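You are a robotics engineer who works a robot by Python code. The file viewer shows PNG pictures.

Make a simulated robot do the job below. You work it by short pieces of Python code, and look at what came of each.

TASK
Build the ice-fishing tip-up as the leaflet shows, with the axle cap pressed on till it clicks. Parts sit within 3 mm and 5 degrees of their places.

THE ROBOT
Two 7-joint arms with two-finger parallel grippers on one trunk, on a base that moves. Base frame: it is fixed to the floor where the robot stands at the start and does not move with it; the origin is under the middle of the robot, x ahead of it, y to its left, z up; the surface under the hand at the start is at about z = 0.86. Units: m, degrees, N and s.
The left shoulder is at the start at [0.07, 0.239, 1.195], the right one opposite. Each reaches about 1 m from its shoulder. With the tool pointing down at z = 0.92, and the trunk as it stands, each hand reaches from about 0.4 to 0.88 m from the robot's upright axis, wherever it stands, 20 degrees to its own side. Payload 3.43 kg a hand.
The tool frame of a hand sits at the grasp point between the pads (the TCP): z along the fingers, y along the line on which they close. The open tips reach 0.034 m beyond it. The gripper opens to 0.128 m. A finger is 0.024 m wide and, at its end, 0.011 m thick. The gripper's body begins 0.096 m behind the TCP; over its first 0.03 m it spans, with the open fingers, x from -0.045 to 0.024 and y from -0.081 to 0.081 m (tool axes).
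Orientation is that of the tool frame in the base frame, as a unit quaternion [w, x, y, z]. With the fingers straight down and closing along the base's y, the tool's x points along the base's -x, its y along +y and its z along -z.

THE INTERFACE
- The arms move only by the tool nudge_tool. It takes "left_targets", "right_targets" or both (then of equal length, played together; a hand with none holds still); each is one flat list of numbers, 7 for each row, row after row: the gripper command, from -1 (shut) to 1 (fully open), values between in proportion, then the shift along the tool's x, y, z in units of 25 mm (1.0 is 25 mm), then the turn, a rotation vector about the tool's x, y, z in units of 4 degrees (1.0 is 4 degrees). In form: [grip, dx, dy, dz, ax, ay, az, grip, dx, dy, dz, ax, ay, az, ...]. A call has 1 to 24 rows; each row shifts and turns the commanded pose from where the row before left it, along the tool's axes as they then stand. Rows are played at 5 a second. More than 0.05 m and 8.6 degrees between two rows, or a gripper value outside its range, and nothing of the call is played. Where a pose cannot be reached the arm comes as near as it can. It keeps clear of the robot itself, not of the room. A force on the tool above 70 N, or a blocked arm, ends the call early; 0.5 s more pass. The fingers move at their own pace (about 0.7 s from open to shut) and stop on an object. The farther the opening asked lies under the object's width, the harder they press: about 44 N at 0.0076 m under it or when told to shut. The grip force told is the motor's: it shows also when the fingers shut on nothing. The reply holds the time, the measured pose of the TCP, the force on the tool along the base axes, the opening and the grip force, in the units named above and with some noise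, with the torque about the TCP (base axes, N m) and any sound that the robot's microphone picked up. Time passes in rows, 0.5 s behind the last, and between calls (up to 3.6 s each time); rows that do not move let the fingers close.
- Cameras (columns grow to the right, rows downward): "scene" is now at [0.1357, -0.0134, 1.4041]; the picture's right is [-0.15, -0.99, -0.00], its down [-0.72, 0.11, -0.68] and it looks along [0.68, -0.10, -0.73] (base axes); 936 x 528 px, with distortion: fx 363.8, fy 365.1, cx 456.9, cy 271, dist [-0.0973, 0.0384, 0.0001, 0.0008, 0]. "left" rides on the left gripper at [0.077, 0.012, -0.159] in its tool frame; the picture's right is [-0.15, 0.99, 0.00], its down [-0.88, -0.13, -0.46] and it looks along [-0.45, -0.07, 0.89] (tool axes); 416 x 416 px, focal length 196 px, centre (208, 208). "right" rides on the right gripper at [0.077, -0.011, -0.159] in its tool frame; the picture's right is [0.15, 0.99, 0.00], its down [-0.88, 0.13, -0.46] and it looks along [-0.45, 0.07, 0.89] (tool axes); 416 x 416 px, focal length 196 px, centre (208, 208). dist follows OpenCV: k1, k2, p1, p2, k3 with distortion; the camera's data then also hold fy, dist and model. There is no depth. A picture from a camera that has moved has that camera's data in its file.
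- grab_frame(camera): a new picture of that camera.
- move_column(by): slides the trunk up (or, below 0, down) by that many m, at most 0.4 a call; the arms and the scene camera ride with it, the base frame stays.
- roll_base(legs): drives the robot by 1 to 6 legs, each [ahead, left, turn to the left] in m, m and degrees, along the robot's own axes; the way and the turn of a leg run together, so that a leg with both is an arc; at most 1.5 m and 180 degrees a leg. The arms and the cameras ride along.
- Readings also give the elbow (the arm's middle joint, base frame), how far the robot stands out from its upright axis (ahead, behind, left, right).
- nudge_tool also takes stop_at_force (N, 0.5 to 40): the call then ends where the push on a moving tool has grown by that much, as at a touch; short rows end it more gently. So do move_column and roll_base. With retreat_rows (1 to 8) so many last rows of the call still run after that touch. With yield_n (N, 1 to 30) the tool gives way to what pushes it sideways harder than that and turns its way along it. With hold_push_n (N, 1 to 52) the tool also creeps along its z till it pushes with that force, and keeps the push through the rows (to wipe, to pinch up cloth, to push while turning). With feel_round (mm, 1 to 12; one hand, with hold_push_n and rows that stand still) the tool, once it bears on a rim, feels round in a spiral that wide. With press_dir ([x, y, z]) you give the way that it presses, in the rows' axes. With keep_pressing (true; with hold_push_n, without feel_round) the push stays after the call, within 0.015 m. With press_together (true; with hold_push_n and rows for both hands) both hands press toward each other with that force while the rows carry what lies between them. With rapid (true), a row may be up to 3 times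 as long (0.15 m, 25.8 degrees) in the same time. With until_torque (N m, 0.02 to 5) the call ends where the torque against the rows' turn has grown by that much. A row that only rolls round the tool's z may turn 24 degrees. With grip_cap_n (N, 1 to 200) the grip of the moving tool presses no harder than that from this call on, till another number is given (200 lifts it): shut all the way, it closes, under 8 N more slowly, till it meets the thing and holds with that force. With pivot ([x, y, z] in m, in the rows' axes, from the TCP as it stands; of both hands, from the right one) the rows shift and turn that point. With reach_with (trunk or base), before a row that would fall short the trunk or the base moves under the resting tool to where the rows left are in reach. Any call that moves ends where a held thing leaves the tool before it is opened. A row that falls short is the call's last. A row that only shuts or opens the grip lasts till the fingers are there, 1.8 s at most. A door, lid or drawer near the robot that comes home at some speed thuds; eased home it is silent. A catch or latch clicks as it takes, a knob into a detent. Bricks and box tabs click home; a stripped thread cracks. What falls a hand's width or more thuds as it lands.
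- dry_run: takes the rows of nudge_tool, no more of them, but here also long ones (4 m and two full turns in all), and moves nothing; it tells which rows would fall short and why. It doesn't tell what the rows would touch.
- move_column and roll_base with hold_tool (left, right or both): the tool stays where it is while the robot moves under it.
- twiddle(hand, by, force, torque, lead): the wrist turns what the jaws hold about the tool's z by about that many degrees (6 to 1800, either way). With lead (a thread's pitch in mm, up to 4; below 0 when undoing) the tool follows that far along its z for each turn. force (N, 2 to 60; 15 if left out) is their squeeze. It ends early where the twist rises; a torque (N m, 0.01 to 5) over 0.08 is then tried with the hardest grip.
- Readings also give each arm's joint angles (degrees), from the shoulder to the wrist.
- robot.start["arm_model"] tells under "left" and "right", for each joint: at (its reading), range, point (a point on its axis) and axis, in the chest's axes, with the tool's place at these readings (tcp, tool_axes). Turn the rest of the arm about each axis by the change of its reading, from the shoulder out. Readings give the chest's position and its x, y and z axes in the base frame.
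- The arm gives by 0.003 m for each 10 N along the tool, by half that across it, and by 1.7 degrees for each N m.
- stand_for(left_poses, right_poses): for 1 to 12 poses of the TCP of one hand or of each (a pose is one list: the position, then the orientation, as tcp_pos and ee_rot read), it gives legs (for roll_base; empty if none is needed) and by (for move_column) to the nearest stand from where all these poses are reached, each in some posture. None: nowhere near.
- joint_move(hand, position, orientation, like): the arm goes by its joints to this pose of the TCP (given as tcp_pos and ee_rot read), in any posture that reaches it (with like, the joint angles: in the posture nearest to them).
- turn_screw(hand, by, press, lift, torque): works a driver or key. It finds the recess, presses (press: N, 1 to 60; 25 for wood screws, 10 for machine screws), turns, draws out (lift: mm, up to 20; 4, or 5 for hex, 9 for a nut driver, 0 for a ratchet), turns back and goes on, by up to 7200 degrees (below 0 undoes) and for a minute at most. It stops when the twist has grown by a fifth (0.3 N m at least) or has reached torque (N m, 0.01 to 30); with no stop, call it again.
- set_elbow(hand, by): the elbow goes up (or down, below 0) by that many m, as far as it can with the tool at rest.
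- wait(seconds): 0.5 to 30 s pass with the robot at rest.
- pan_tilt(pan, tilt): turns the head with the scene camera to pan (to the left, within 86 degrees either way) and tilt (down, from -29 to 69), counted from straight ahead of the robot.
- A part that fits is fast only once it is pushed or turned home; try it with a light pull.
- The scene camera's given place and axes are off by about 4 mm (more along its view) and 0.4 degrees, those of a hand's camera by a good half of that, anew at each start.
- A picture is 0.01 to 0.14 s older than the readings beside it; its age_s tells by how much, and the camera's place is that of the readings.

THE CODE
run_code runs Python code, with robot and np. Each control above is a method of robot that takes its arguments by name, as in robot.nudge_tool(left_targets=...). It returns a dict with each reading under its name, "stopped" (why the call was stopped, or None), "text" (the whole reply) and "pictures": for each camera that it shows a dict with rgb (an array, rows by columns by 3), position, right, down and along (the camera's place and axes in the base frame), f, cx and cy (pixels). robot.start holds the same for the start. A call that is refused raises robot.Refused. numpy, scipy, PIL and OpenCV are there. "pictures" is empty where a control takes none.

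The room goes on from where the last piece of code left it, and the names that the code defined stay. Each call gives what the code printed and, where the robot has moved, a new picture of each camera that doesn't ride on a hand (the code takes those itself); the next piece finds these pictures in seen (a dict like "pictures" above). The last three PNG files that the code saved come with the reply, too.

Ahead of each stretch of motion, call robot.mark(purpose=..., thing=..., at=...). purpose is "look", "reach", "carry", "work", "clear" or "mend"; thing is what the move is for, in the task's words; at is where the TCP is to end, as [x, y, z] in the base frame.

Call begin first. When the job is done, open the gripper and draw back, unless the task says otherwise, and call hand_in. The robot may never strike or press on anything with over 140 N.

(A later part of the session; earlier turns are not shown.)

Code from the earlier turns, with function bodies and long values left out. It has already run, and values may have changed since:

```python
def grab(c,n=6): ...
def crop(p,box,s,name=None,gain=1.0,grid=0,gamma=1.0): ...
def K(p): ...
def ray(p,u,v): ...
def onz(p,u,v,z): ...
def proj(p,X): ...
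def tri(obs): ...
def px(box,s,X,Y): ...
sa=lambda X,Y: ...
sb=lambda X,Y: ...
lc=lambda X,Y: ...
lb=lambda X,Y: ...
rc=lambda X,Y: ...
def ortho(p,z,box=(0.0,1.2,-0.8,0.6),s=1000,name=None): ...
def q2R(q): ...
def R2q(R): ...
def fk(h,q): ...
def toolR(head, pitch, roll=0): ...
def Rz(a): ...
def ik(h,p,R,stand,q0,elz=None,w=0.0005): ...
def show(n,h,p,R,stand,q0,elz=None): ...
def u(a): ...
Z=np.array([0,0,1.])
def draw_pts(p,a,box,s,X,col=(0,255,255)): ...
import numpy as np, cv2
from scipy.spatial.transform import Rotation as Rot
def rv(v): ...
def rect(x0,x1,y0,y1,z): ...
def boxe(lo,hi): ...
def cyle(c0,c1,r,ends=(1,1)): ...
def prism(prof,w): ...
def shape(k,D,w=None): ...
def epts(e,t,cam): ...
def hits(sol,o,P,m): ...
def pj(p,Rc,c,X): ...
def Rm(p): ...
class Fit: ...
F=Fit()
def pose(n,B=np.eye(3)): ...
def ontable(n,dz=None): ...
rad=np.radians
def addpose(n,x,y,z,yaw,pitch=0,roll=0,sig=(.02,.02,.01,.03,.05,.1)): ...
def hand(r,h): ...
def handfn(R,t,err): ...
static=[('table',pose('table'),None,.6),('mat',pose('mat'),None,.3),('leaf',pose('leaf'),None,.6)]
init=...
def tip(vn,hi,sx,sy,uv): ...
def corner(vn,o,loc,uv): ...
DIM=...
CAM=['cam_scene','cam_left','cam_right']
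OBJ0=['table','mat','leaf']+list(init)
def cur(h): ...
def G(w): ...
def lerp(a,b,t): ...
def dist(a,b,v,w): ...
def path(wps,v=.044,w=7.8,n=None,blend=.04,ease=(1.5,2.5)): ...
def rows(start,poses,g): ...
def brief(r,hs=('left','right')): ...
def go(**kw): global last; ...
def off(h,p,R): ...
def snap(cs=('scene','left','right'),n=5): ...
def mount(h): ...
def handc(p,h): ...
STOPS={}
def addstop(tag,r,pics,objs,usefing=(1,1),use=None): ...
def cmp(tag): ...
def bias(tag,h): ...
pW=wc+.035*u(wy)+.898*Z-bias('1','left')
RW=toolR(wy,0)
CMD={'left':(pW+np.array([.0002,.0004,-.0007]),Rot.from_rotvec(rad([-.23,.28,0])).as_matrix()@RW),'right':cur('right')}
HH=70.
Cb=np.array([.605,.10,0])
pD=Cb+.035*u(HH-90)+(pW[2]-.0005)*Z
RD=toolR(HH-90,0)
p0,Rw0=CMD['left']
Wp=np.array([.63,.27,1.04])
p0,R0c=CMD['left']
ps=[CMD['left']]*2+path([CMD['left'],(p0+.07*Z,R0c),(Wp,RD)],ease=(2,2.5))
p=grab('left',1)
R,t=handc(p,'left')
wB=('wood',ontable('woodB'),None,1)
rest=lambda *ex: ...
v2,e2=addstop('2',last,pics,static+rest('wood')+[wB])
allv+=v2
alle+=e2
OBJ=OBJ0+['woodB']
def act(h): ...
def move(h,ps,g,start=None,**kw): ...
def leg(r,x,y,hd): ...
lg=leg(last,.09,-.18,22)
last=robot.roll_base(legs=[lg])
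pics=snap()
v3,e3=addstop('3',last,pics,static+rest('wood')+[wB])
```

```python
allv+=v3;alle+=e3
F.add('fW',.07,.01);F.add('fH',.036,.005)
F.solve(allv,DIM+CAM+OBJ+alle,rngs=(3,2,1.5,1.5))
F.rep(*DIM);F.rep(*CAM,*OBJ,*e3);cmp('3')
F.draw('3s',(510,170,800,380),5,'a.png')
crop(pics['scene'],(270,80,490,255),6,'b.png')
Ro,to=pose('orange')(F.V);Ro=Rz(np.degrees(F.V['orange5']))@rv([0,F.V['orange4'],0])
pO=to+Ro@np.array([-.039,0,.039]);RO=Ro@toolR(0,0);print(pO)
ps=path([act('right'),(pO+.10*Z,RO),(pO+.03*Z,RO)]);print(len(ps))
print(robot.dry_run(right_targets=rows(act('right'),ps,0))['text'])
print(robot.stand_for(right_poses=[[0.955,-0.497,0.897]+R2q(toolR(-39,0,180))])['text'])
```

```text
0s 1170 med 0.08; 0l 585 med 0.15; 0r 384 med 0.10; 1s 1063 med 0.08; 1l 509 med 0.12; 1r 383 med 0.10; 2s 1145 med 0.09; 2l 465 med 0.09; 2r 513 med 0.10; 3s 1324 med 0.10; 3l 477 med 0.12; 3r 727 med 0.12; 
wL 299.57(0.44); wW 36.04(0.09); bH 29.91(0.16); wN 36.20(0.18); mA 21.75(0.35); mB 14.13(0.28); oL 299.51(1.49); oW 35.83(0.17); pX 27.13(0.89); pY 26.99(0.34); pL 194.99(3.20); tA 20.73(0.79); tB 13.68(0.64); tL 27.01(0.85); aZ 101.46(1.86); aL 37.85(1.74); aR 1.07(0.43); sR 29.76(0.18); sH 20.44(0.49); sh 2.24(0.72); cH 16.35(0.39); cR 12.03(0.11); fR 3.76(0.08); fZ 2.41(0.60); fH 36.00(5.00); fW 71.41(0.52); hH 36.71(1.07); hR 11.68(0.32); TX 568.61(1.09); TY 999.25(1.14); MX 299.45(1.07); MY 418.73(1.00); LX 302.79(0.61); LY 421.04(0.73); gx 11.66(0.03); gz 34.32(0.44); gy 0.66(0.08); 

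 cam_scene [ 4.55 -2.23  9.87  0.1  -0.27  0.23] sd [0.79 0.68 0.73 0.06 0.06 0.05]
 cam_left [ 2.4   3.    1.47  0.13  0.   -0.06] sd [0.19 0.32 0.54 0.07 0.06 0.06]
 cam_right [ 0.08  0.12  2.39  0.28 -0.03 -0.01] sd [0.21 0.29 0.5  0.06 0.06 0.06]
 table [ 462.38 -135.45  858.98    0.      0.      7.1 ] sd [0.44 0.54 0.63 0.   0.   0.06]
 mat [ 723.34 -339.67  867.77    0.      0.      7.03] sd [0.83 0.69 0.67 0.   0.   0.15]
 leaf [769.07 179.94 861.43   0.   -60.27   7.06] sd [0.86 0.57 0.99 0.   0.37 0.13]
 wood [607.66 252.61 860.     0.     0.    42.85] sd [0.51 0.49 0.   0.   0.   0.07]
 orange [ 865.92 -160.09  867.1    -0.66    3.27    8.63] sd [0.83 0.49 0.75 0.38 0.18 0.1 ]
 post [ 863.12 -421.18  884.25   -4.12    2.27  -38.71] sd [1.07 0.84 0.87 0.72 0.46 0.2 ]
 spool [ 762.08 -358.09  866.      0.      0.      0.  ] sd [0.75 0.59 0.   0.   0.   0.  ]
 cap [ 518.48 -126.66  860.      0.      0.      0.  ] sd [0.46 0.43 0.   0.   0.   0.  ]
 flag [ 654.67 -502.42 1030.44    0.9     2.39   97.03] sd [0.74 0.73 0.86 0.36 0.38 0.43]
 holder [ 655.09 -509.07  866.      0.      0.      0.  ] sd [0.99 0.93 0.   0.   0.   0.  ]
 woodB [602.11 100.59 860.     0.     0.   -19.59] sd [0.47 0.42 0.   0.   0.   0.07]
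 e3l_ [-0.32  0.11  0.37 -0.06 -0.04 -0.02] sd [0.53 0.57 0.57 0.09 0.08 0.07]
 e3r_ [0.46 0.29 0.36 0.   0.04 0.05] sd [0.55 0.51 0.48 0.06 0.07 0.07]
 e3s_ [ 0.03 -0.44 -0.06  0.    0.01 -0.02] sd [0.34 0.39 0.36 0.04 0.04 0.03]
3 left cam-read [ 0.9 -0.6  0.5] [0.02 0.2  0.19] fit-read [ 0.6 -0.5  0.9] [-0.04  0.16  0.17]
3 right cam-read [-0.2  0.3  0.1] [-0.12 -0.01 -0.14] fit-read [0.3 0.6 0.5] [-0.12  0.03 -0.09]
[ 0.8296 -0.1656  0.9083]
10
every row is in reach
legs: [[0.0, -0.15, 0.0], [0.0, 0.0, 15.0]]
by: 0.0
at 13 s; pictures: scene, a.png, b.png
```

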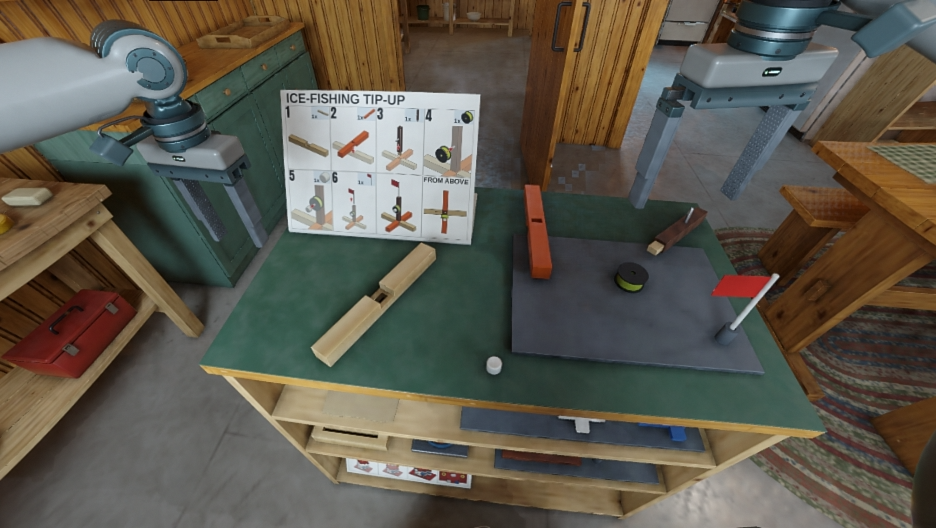

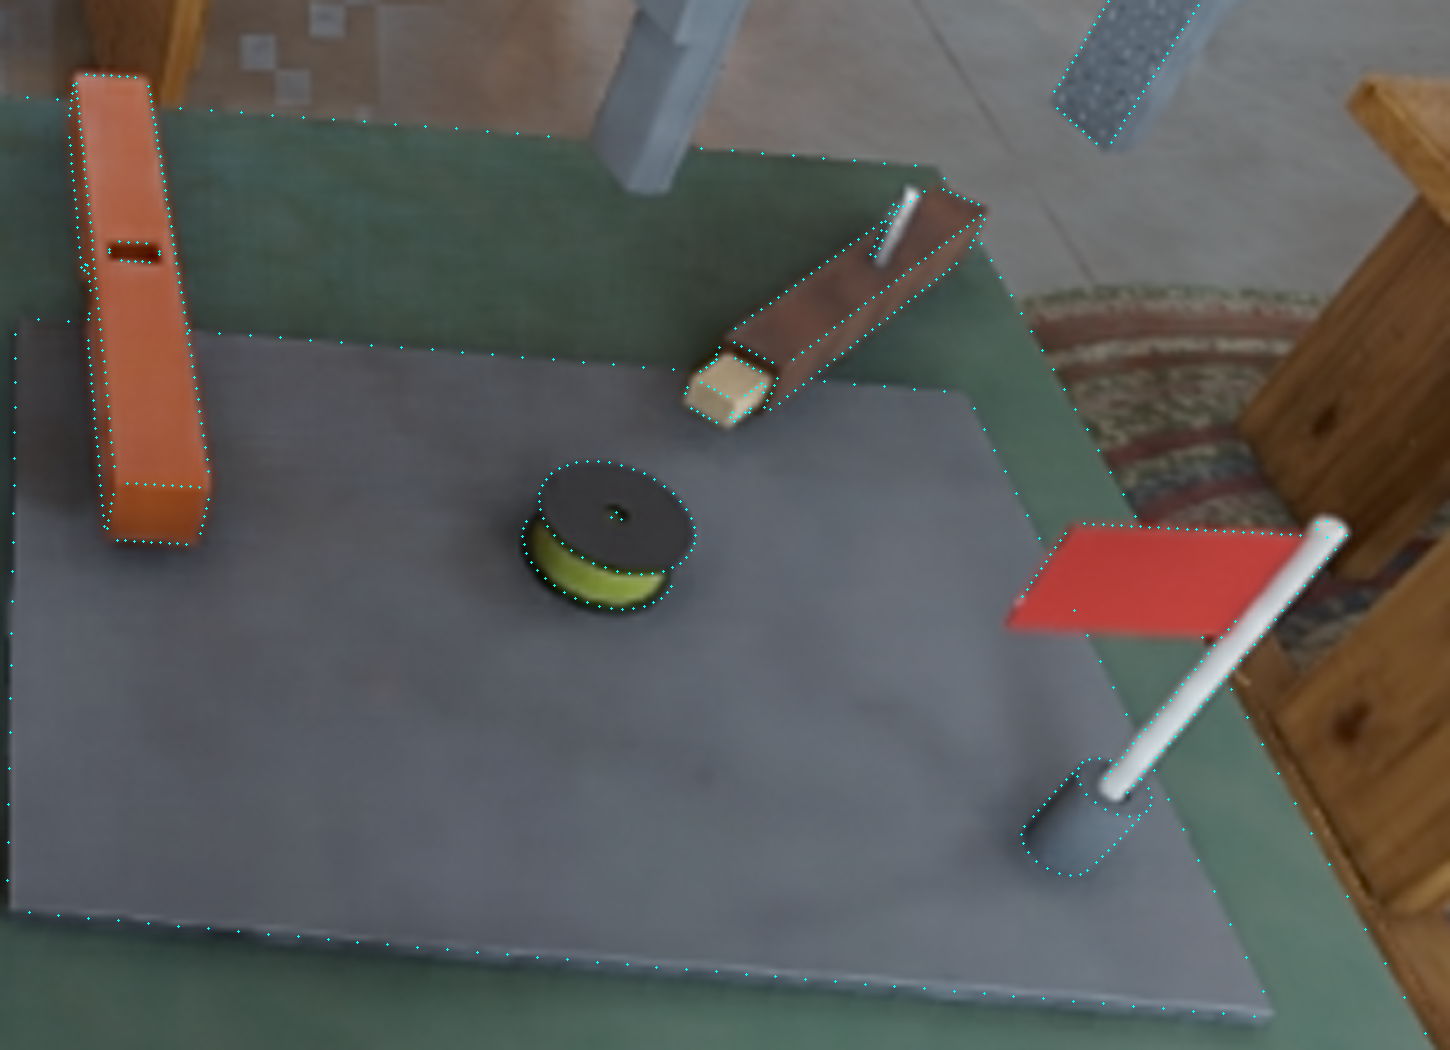

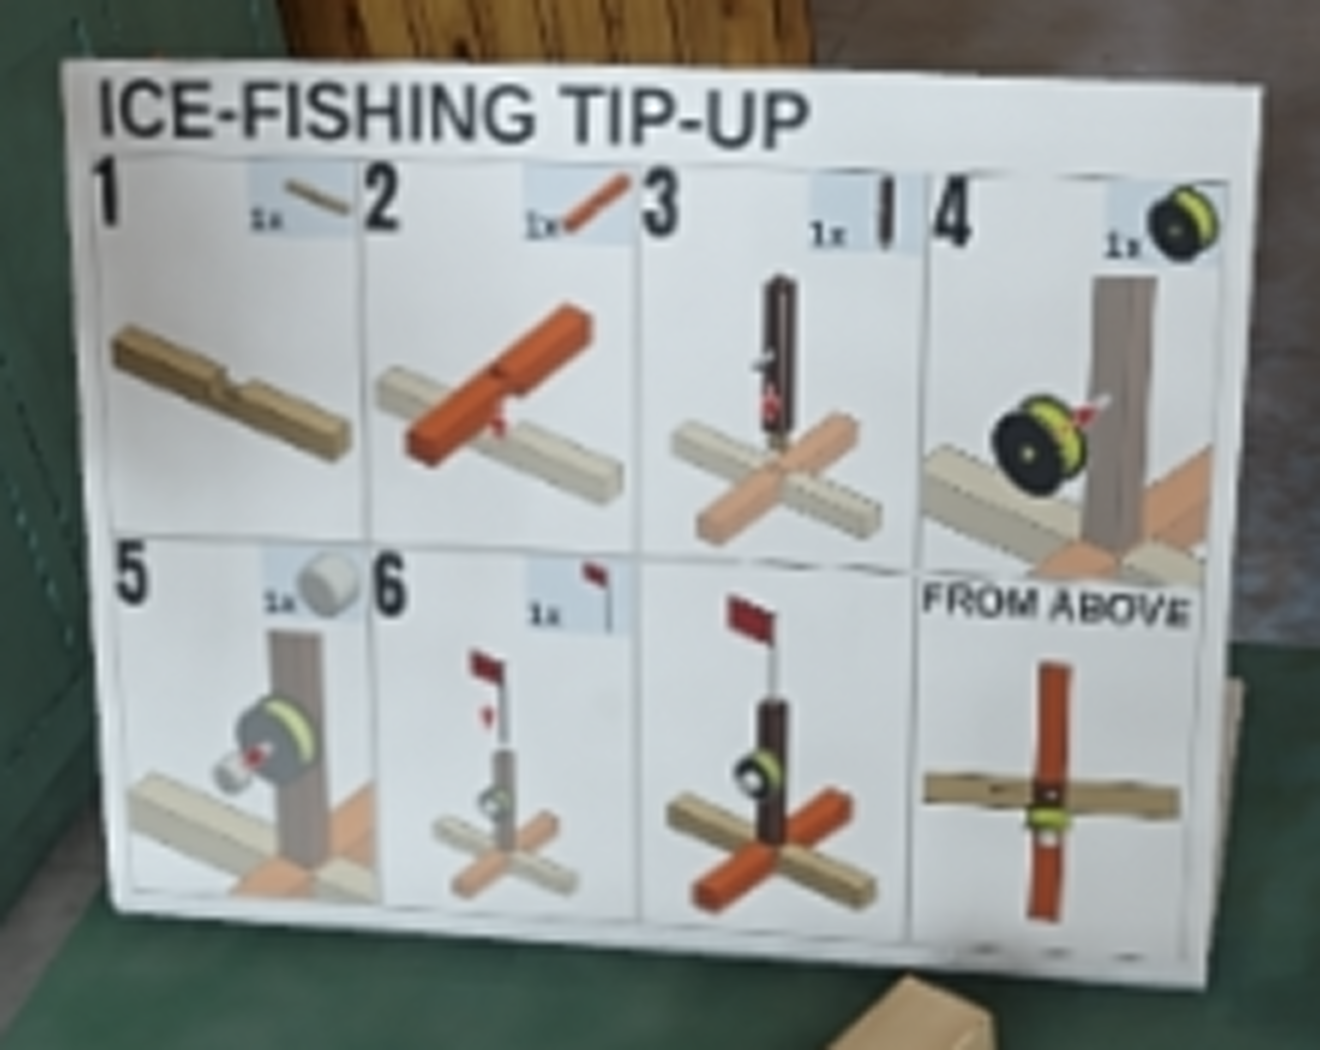

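```python
a=act('right')
for g in (0.11,0.125):
    pp=np.array([.863,-.421,0])+g*u(-38.7)+.899*Z
    ps=path([a,(pp+.1*Z,toolR(-38.7,0,180)),(pp,toolR(-38.7,0,180))],n=20)
    print(g,robot.dry_run(right_targets=rows(a,ps,0))['text'])
robot.mark(purpose='reach',thing='orange bar',at=list(pO))
ps=path([a,(pO+.11*Z,RO),(pO,RO)],ease=(1.5,3.5));print(len(ps))
r=move('right',ps,np.interp(np.arange(len(ps)),[0,5],[.8,G(.066)]),start=a)
pics=snap()
v4,e4=addstop('4',last,pics,static+rest('wood')+[wB])
allv+=v4;alle+=e4
F.solve(allv,DIM+CAM+OBJ+alle,rngs=(3,2,1.5),remeasure=v4)
F.rep(*DIM);F.rep(*CAM,'orange','post','spool',*e4);cmp('4')
def rel(fn,hf):
    R,t=fn(F.V);Rh,th=hf(F.V);return Rh.T@R,Rh.T@(t-th)
Rr,tr=rel(pose('orange'),STOPS['4']['right']);print(tr,np.degrees(Rot.from_matrix(toolR(0,0)@Rr).as_rotvec()))
F.draw('4r',(0,0,416,300),3,'b.png');
```

```text
0.11 every row is in reach
0.125 every row is in reach
11
t 16.5 stopped: None
right [0.8291, -0.1651, 0.9072] F [0.3, -0.4, -0.2] T [0.02, -0.01, -0.02] w 0.0663 0.1 q [87.4, 37.6, -91.7, 79.8, 91.2, -87.8, 55.4] elb [0.6641, -0.457, 1.1681]
   right joints allow a turn about the tool's z of : [110.0, -220.0]
right at [ 0.8304 -0.1647  0.9094] off mm [0.8 0.9 1.1] deg [0.35 0.09 0.16]
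0s 1170 med 0.08; 0l 585 med 0.15; 0r 384 med 0.11; 1s 1063 med 0.07; 1l 509 med 0.11; 1r 383 med 0.10; 2s 1145 med 0.09; 2l 465 med 0.09; 2r 513 med 0.11; 3s 1324 med 0.09; 3l 477 med 0.12; 3r 727 med 0.13; 4s 1243 med 0.10; 4l 465 med 0.11; 4r 531 med 0.11; 
wL 299.57(0.39); wW 36.05(0.08); bH 29.76(0.14); wN 36.18(0.17); mA 21.78(0.29); mB 14.20(0.21); oL 298.36(0.78); oW 35.98(0.10); pX 27.03(0.79); pY 27.03(0.30); pL 194.71(2.93); tA 20.50(0.72); tB 13.12(0.55); tL 27.76(0.72); aZ 100.93(1.83); aL 37.88(1.73); aR 1.06(0.43); sR 29.77(0.14); sH 20.57(0.33); sh 2.31(0.66); cH 16.19(0.37); cR 12.02(0.10); fR 3.72(0.07); fZ 2.52(0.52); fH 36.01(5.00); fW 71.43(0.51); hH 36.41(0.96); hR 11.67(0.28); TX 568.59(0.96); TY 998.83(1.01); MX 299.33(0.66); MY 418.42(0.83); LX 302.34(0.44); LY 420.52(0.56); gx 11.66(0.03); gz 34.42(0.44); gy 0.59(0.07); 

 cam_scene [ 4.35 -2.29  9.8   0.11 -0.27  0.25] sd [0.72 0.63 0.68 0.05 0.05 0.04]
 cam_left [ 2.42  2.96  1.72  0.13 -0.   -0.05] sd [0.17 0.31 0.52 0.06 0.05 0.06]
 cam_right [ 0.2   0.04  2.72  0.28 -0.05  0.02] sd [0.18 0.28 0.48 0.05 0.05 0.05]
 orange [ 865.75 -159.8   867.59   -0.38    3.08    8.69] sd [0.6  0.42 0.65 0.33 0.12 0.07]
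 post [ 863.44 -421.23  884.47   -4.12    2.28  -38.75] sd [0.98 0.74 0.82 0.68 0.43 0.18]
 spool [ 761.54 -357.51  866.      0.      0.      0.  ] sd [0.58 0.51 0.   0.   0.   0.  ]
 e4l_ [-0.18 -0.53 -1.42 -0.03  0.    0.02] sd [0.47 0.52 0.52 0.08 0.08 0.07]
 e4r_ [-0.3  -0.72 -1.68 -0.08  0.01  0.07] sd [0.48 0.41 0.49 0.08 0.1  0.07]
 e4s_ [-0.1  -0.18  0.12 -0.01  0.    0.  ] sd [0.32 0.38 0.34 0.03 0.04 0.03]
4 left cam-read [0.9 1.8 3.1] [-0.02  0.08  0.01] fit-read [0.7 1.3 1.6] [-0.05  0.08  0.03]
4 right cam-read [1.3 0.4 2.2] [-0.01 -0.11 -0.15] fit-read [ 1.  -0.3  0.5] [-0.09 -0.1  -0.07]
[-0.0383 -0.0001  0.038 ] [-0.6498 -0.2473 -0.1848]
at 16 s; pictures: scene, b.png
```

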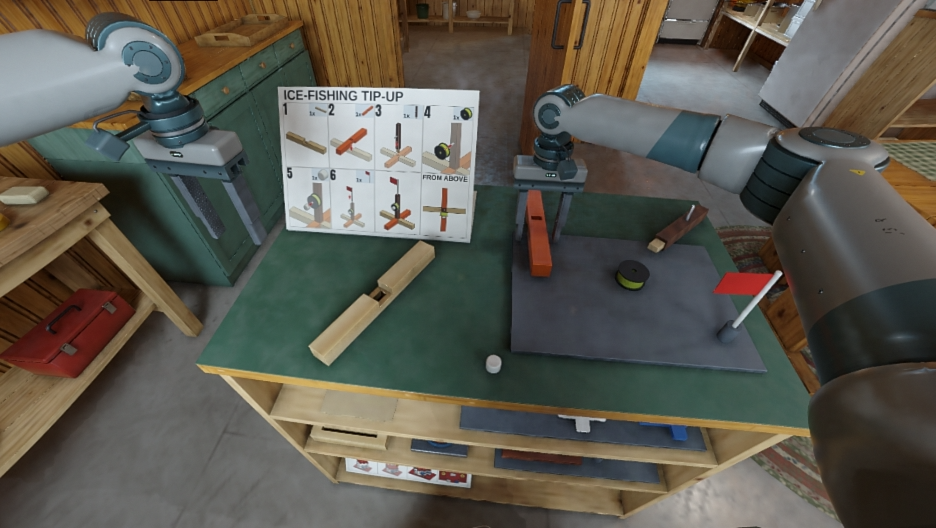

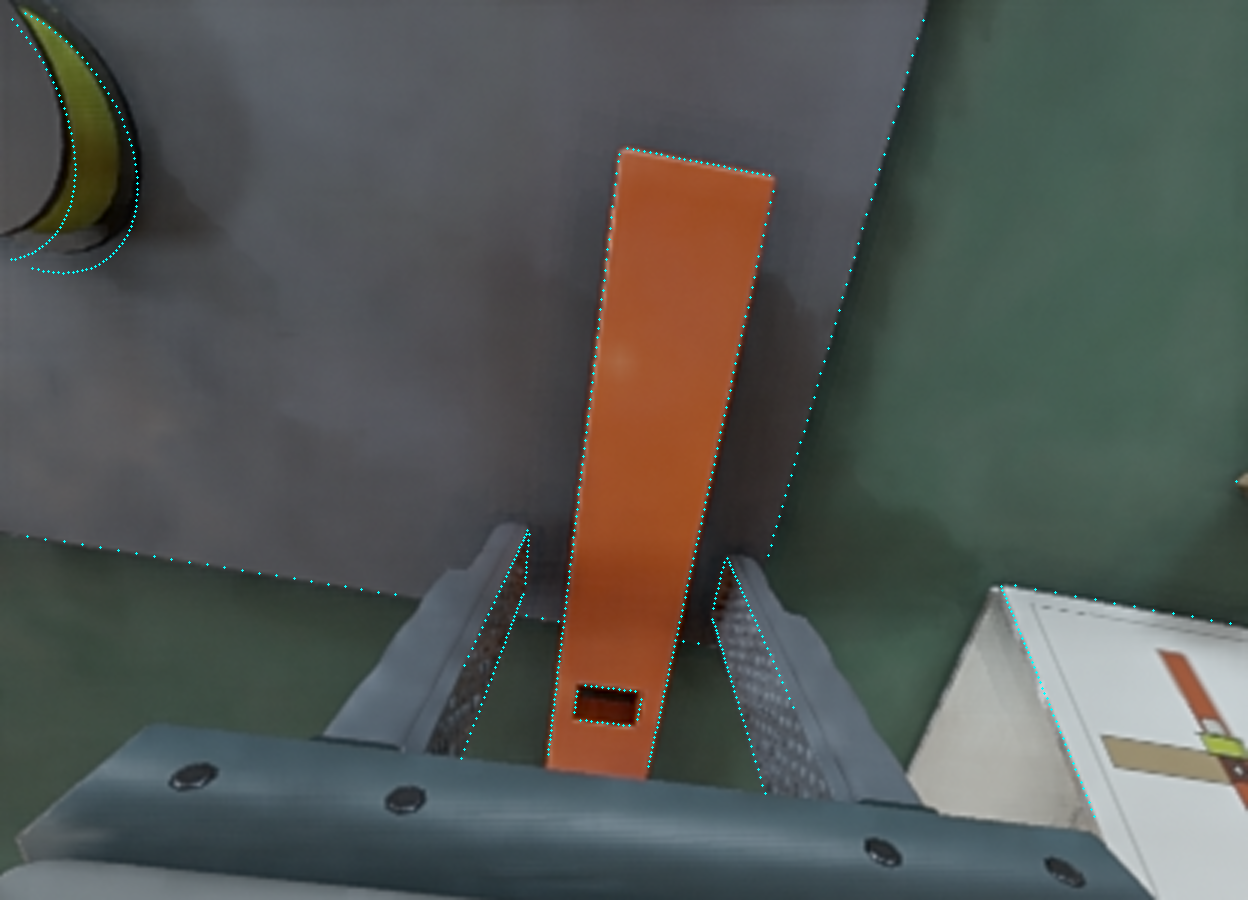

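```python
for c in ['left','right','scene']:
    p=robot.grab_frame(camera=c)['pictures'][c];print(c,p['position'],pics[c]['position'],p['age_s'])
print(last['chest position'],last['trunk travel left (down, up)'],STOPS['3']['r']['chest position'],STOPS['3']['pics']['scene']['position'])
a=act('right')
r=move('right',[a],-1,start=a)
print(last['chest position'])
for i in range(4):
    print([ (robot.grab_frame(camera=c)['pictures'][c]['position']).tolist() for c in ['left','right','scene']])
```

```text
left [0.4903 0.3204 1.2029] [0.4903 0.3204 1.2029] 0.036
right [ 0.7653 -0.1874  1.0725] [ 0.7653 -0.1874  1.0725] 0.03
scene [ 0.2182 -0.1371  1.3953] [ 0.2182 -0.1371  1.3953] 0.048
[0.0924, -0.175, 1.1866] [-0.672, 0.268] [0.0889, -0.1747, 1.1911] [ 0.2149 -0.1356  1.4018]
t 17.7 stopped: None
right [0.8288, -0.1653, 0.9074] F [0.7, 0.6, 0.0] T [0.02, 0.0, -0.01] w 0.0355 43.8 q [87.3, 37.7, -91.6, 79.9, 91.2, -87.9, 55.7] elb [0.6637, -0.4579, 1.1715]
   left_mean force : [-0.23, -0.28, -0.16]
   right_mean force : [-0.2, -0.14, 0.08]
   right joints allow a turn about the tool's z of : [110.0, -220.0]
right at [ 0.829  -0.1666  0.9085] off mm [-1.4 -1.9 -0.8] deg [-0.14 -0.01 -0.12]
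[0.0926, -0.175, 1.1866]
[[0.4905, 0.3203, 1.2029], [0.7638, -0.1888, 1.0717], [0.2184, -0.1371, 1.3953]]
[[0.4905, 0.3203, 1.2029], [0.7638, -0.1888, 1.0717], [0.2184, -0.1371, 1.3953]]
[[0.4905, 0.3203, 1.2029], [0.7638, -0.1888, 1.0717], [0.2184, -0.1371, 1.3953]]
[[0.4905, 0.3203, 1.2029], [0.7638, -0.1888, 1.0717], [0.2184, -0.1371, 1.3953]]
at 18 s; pictures: scene
```

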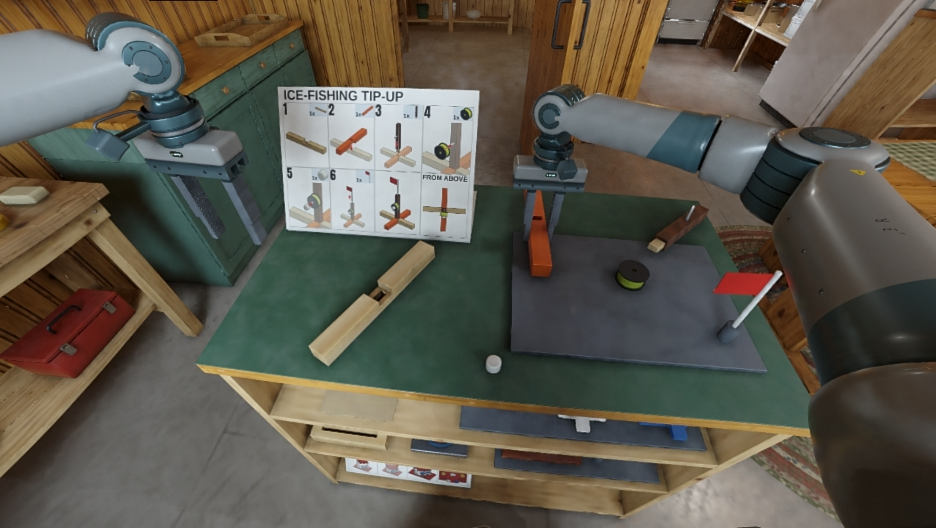

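```python
def held(n,hf,B=np.eye(3)):
    def f(V):
        Rh,th=hf(V);v=[V[n+str(i)] for i in range(6)];return Rh@rv(v[3:])@B,th+Rh@np.array(v[:3])
    return f
Bo=toolR(0,0).T
wyB=np.degrees(F.V['woodB5']);HH=wyB+90;Cb=np.array([F.V['woodB0'],F.V['woodB1'],0]);zt=F.V['table2']
def tcp_for(Robj,tobj,Rr,tr):
    R=Robj@Rr.T;return tobj-R@tr,R
Rr0=Bo;tr0=np.array([-.0385,0,.038])
a=act('right')
w1=(a[0]+.065*Z-.015*u(8.7),toolR(8.7,0))
w2=tcp_for(Rz(22),np.array([.63,-.135,.935]),Rr0,tr0)
w3=tcp_for(Rz(HH),Cb+.93*Z,Rr0,tr0)
w4=tcp_for(Rz(HH),Cb+(zt+.036)*Z,Rr0,tr0)
ps=path([a,w1,w2,w3,w4],v=.04,w=7,blend=[.03,.1,.03],ease=(2,3.5));print(len(ps))
for p,R in ps:
    c=np.array([p+R@(tr0+np.array([sx*.15,sy*.018,0])) for sx in(-1,1) for sy in(-1,1)])
    d=c@u(7.1);t=c@u(97.1);print(np.round([c[:,2].min(),d.max(),t[d.argmax()]],3),end=' ')
print(robot.dry_run(right_targets=rows(a,ps,-1))['text'])
```

```text
17
[ 0.87   0.987 -0.281] [ 0.903  0.981 -0.281] [ 0.934  0.959 -0.274] [ 0.935  0.922 -0.258] [ 0.935  0.885 -0.243] [ 0.935  0.848 -0.227] [ 0.935  0.812 -0.2  ] [ 0.934  0.781 -0.156] [ 0.934  0.762 -0.107] [ 0.933  0.749 -0.058] [ 0.932  0.74  -0.01 ] [0.932 0.729 0.036] [0.931 0.717 0.081] [0.93  0.704 0.124] [0.917 0.694 0.151] [0.901 0.694 0.152] [0.895 0.694 0.152] every row is in reach
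at 18 s; pictures: scene
```

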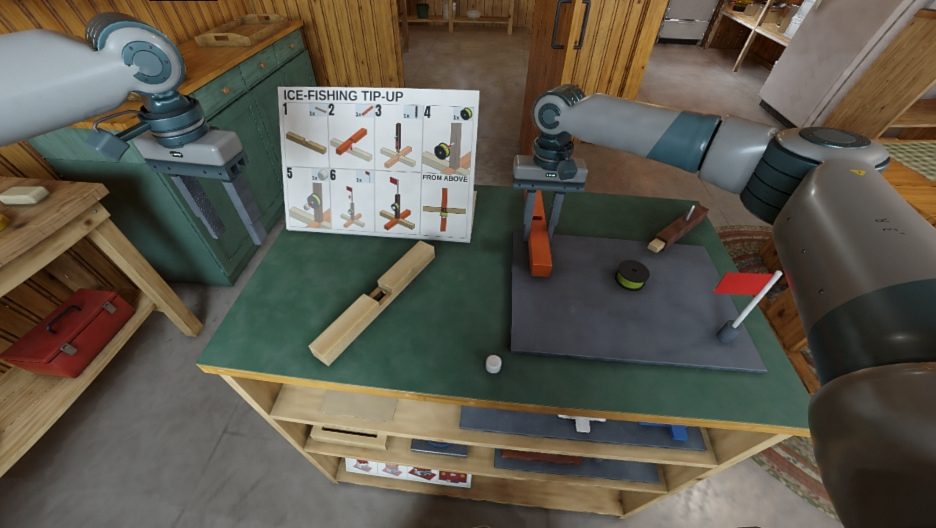

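```python
robot.mark(purpose='carry',thing='orange bar',at=list(w4[0]-.036*Z))
r=move('right',ps+[ps[-1]],-1,start=a)
pics=snap(n=6)
F.add('oh',[-.0385,0,.038,0,0,0],[.003,.001,.003,.01,.03,.01])
v5,e5=addstop('5',last,pics,lambda s:static+rest('wood','orange')+[wB,('orange',held('oh',s['right'],Bo),None,1)])
allv+=v5;alle+=e5;OBJ+=['oh']
F.solve(allv,DIM+CAM+OBJ+alle,rngs=(4,3,2,1.5,1.5),remeasure=v5)
F.rep(*DIM);F.rep(*CAM,'oh','woodB',*e5);cmp('5')
def relto(fa,fb):
    Ra,ta=fa(F.V);Rb,tb=fb(F.V);return Rb.T@(ta-tb)*1e3,np.degrees(Rot.from_matrix(Rb.T@Ra).as_rotvec())
def seat(V):
    R,t=wB[1](V);return R@Rz(90),t
print('orange vs seat',relto(held('oh',STOPS['5']['right'],Bo),seat))
F.draw('5r',(0,0,416,300),3,'a.png');F.draw('5l',(0,60,250,280),5,'b.png');F.draw('5s',(280,200,500,380),6,'c.png');
```

```text
t 22.0 stopped: None
right [0.5899, 0.067, 0.9325] F [0.1, -0.4, -2.1] T [-0.09, 0.02, -0.02] w 0.0355 44.0 q [88.6, 12.2, -91.7, 98.2, 88.1, -88.2, 37.8] elb [0.6597, -0.2676, 1.1803]
   right joints allow a turn about the tool's z of : [130.0, -200.0]
right at [0.5892 0.0662 0.9335] off mm [-0.1  1.7  0.1] deg [-0.17  0.03 -0.13]
0s 1170 med 0.08; 0l 585 med 0.16; 0r 384 med 0.11; 1s 1063 med 0.07; 1l 509 med 0.13; 1r 383 med 0.10; 2s 1145 med 0.09; 2l 465 med 0.10; 2r 513 med 0.11; 3s 1324 med 0.09; 3l 477 med 0.12; 3r 727 med 0.12; 4s 1243 med 0.09; 4l 465 med 0.11; 4r 531 med 0.12; 5s 792 med 0.10; 5l 560 med 0.12; 5r 588 med 0.15; 
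wL 299.66(0.34); wW 35.98(0.07); bH 29.80(0.12); wN 36.17(0.16); mA 21.84(0.26); mB 14.29(0.18); oL 298.93(0.45); oW 35.96(0.08); pX 26.92(0.77); pY 27.04(0.30); pL 194.56(2.92); tA 20.44(0.70); tB 12.95(0.51); tL 27.89(0.69); aZ 100.93(1.83); aL 37.86(1.73); aR 1.05(0.43); sR 29.80(0.13); sH 20.34(0.32); sh 2.21(0.61); cH 16.15(0.36); cR 11.99(0.10); fR 3.73(0.07); fZ 2.53(0.52); fH 36.01(5.00); fW 71.44(0.51); hH 36.36(0.96); hR 11.67(0.28); TX 568.52(0.89); TY 998.90(0.95); MX 299.26(0.63); MY 418.37(0.81); LX 302.41(0.41); LY 420.63(0.53); gx 11.67(0.03); gz 34.46(0.43); gy 0.64(0.06); 

 cam_scene [ 4.36 -2.27  9.48  0.11 -0.28  0.25] sd [0.66 0.6  0.64 0.05 0.05 0.04]
 cam_left [ 2.39  2.91  1.58  0.13  0.01 -0.06] sd [0.15 0.29 0.49 0.06 0.05 0.05]
 cam_right [ 0.01  0.07  2.63  0.3  -0.01 -0.01] sd [0.15 0.27 0.46 0.05 0.04 0.04]
 oh [-38.49   0.39  38.44  -0.83  -0.21   0.11] sd [0.2  0.2  0.56 0.37 0.19 0.07]
 woodB [602.09 100.92 860.     0.     0.   -19.59] sd [0.35 0.32 0.   0.   0.   0.05]
 e5l_ [-0.21 -0.7  -0.41  0.    0.05  0.01] sd [0.43 0.47 0.49 0.08 0.08 0.06]
 e5r_ [ 0.9   0.07 -0.37 -0.01  0.1   0.04] sd [0.36 0.34 0.41 0.09 0.07 0.06]
 e5s_ [-0.22 -0.04  0.08 -0.01  0.01 -0.  ] sd [0.34 0.39 0.38 0.03 0.04 0.03]
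5 left cam-read [1.2 0.3 1.3] [-0.06 -0.09  0.09] fit-read [ 1.  -0.4  0.9] [-0.06 -0.04  0.09]
5 right cam-read [-0.7 -0.8  1. ] [-0.08  0.1  -0.19] fit-read [ 0.2 -0.7  0.6] [-0.08  0.2  -0.15]
orange vs seat (array([ 1.7236,  0.0131, 35.0223]), array([ 0.8917, -0.0026, -0.2035]))
at 22 s; pictures: scene, a.png, b.png, c.png
```

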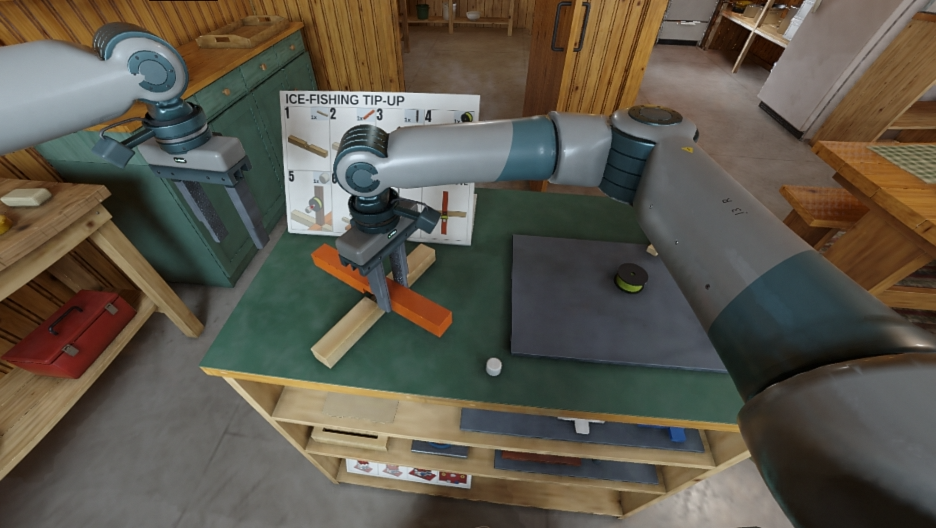

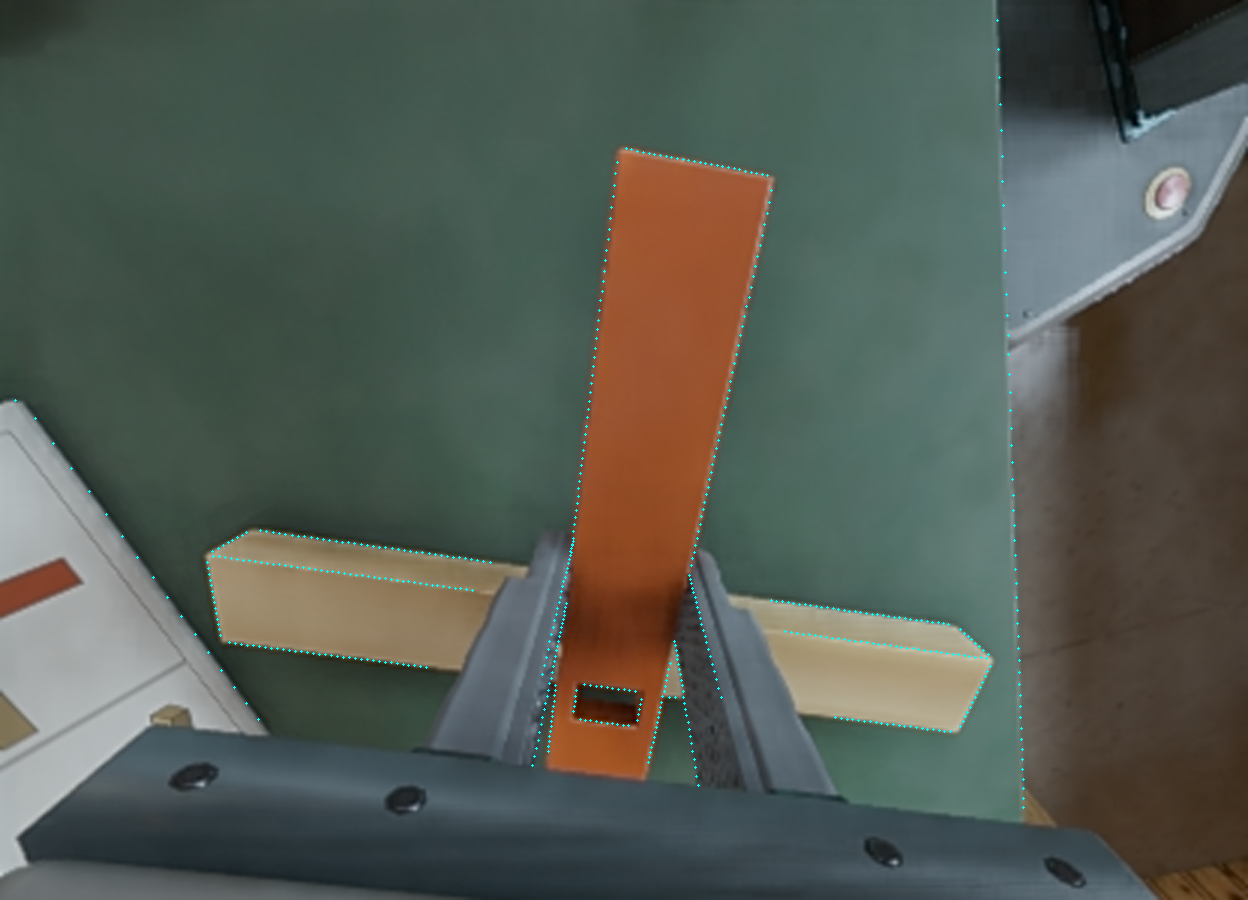

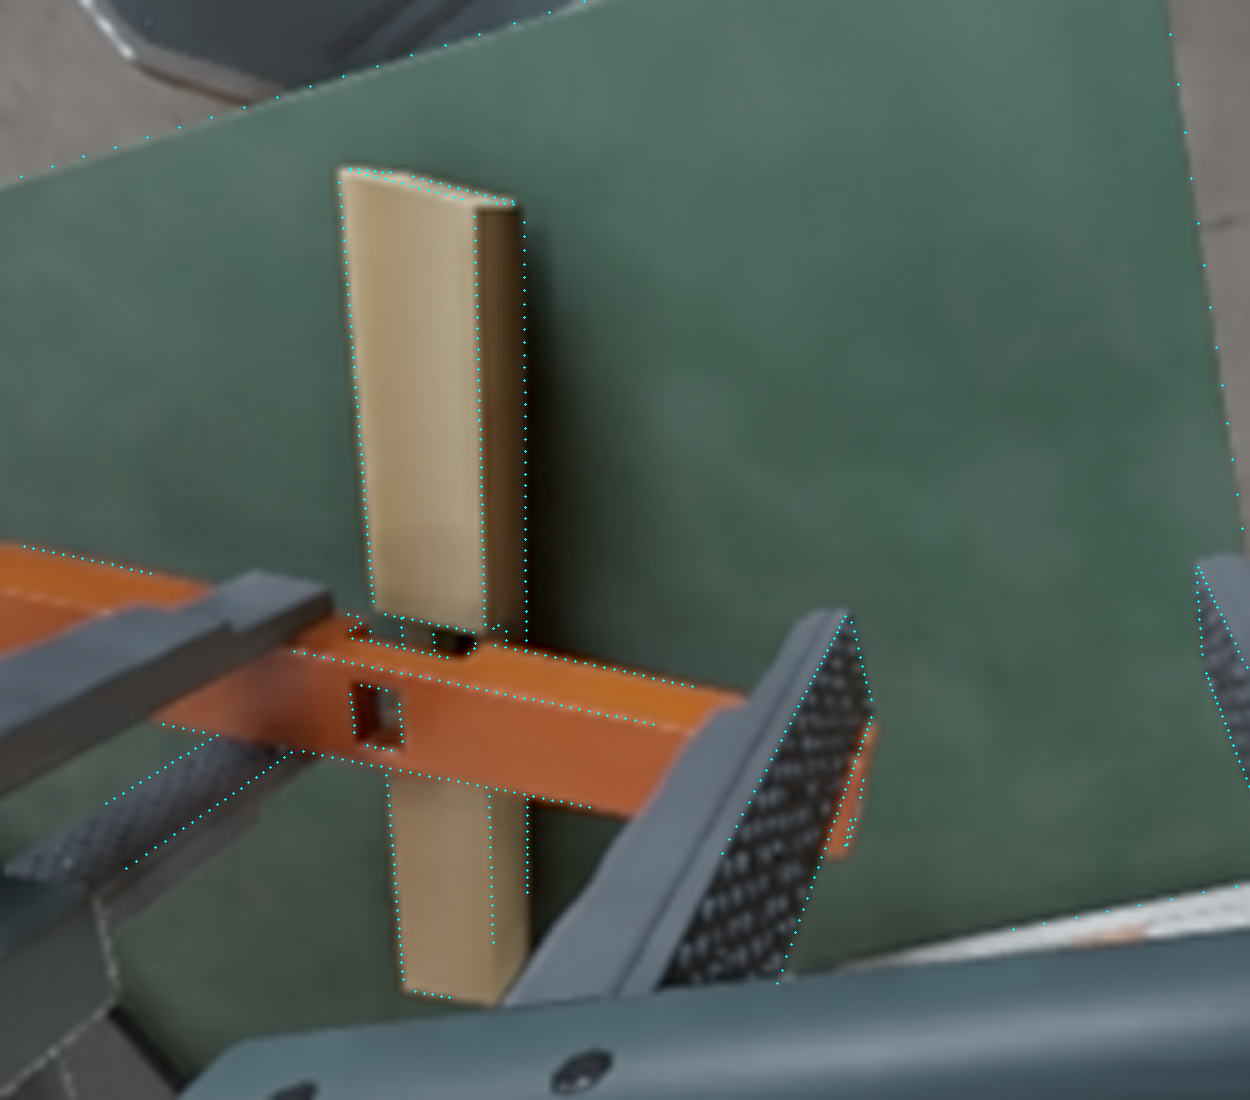

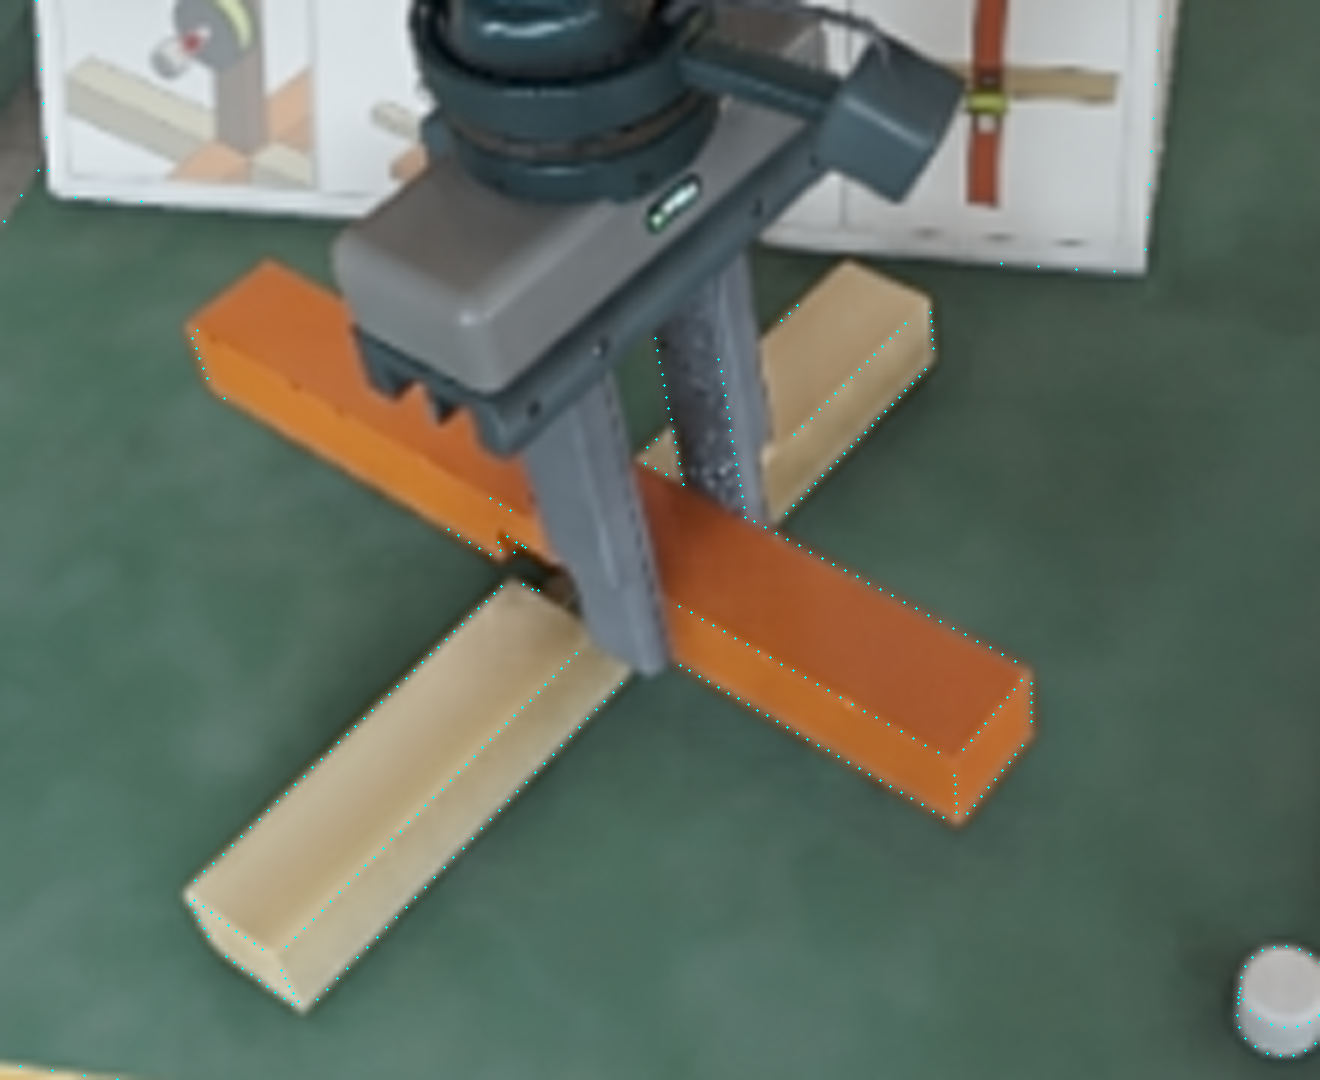

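```python
F.prior['oh3']=(0,.002);F.prior['oh1']=(0,.0002)
def refit(new,rngs=(3,2,1.5,1.5),extra=()):
    F.solve(allv,DIM+CAM+OBJ+alle+list(extra),rngs=rngs,remeasure=new,quiet=True)
    print(*['%s %.2f'%(n,np.median(abs(F.resv(n,F.V)))) for n in new])
refit(v5)
oh=lambda tag:held('oh',STOPS[tag]['right'],Bo)
print('orange vs seat',relto(oh('5'),seat))
def want(tag,h,objfn,Rt,tt):
    # hand pose (in the fit's frame) that puts the held object at Rt,tt ; and present hand pose
    Rh,th=STOPS[tag][h](F.V);Ro,to=objfn(F.V);D=Rt@Ro.T
    return (th,Rh),(tt+D@(th-to),D@Rh)
Rs,ts=seat(F.V)
a,b=want('5','right',oh('5'),Rs,ts+.019*Z)
ps=[lerp(a,b,.6),b,b,b];ps[0]=(np.r_[b[0][:2],ps[0][0][2]],b[1])
r=move('right',ps,-1,start=a)
pics=snap(n=6)
v6,e6=addstop('6',last,pics,lambda s:static+rest('wood','orange')+[wB,('orange',held('oh',s['right'],Bo),None,1)])
allv+=v6;alle+=e6;refit(v6);cmp('6')
print('orange vs seat',relto(oh('6'),seat))
```

```text
5s 0.10 5l 0.12 5r 0.15
orange vs seat (array([ 1.7327, -0.2835, 34.9405]), array([ 0.0962,  0.0043, -0.2018]))
t 22.9 stopped: None
right [0.5887, 0.0629, 0.9159] F [0.6, 0.6, -2.4] T [-0.01, 0.01, 0.02] w 0.0355 44.0 q [87.3, 12.7, -92.5, 98.6, 86.7, -87.3, 37.9] elb [0.6577, -0.2702, 1.1721]
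   left_mean force : [0.56, 0.27, -0.16]
   right_mean force : [0.59, 0.67, -2.39]
   right joints allow a turn about the tool's z of : [130.0, -200.0]
right at [0.5899 0.0636 0.9176] off mm [ 0.6 -1.1  0.5] deg [ 0.05  0.06 -0.13]
6s 0.11 6l 0.14 6r 0.18
6 left cam-read [1.2 0.3 1.3] [-0.06 -0.09  0.08] fit-read [ 0.8 -0.1  0.8] [0.02 0.02 0.24]
6 right cam-read [1.2 0.7 1.7] [-0.08 -0.01  0.01] fit-read [1.5 0.6 1.5] [-0.09 -0.03  0.1 ]
orange vs seat (array([-0.7495, -1.3748, 19.1739]), array([ 0.0776, -0.125 ,  0.0134]))
at 23 s; pictures: scene
```

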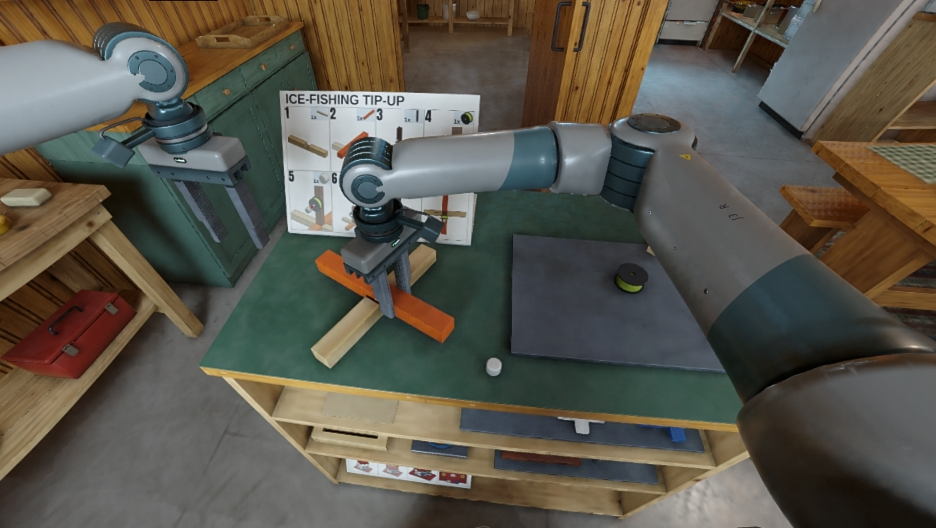

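```python
def clone(new,old,sig): F.add(new,F.vec(old),sig)
clone('woodC','woodB',(.005,.005,0,0,0,.03));wC=('wood',ontable('woodC'),None,1);OBJ+=['woodC']
v6,e6=addstop('6',last,pics,lambda s:static+rest('wood','orange')+[wC,('orange',held('oh',s['right'],Bo),None,1)])
refit(v6);cmp('6');F.rep('woodB','woodC','oh')
def seatof(w):
    def f(V):
        R,t=w[1](V);return R@Rz(90),t
    return f
print('orange vs seat',relto(oh('6'),seatof(wC)))
crop(pics['left'],(50,150,130,230),12,'a.png',gamma=.7);F.draw('6r',(0,100,416,300),3,'b.png');
```

```text
6s 0.09 6l 0.12 6r 0.15
6 left cam-read [1.2 0.3 1.3] [-0.06 -0.09  0.08] fit-read [ 1.  -0.2  0.9] [-0.05 -0.04  0.1 ]
6 right cam-read [1.2 0.7 1.7] [-0.08 -0.01  0.01] fit-read [ 1.4 -0.1  1.5] [-0.09  0.03 -0.05]

 woodB [602.03 101.05 860.     0.     0.   -19.59] sd [0.32 0.3  0.   0.   0.   0.05]
 woodC [601.78 100.17 860.     0.     0.   -19.89] sd [0.36 0.35 0.   0.   0.   0.07]
 oh [-38.56   0.05  38.59  -0.07  -0.25   0.1 ] sd [0.17 0.09 0.53 0.11 0.14 0.06]
orange vs seat (array([-0.6904, -1.5384, 19.1553]), array([ 0.137 , -0.0593,  0.1102]))
at 23 s; pictures: a.png, b.png
```

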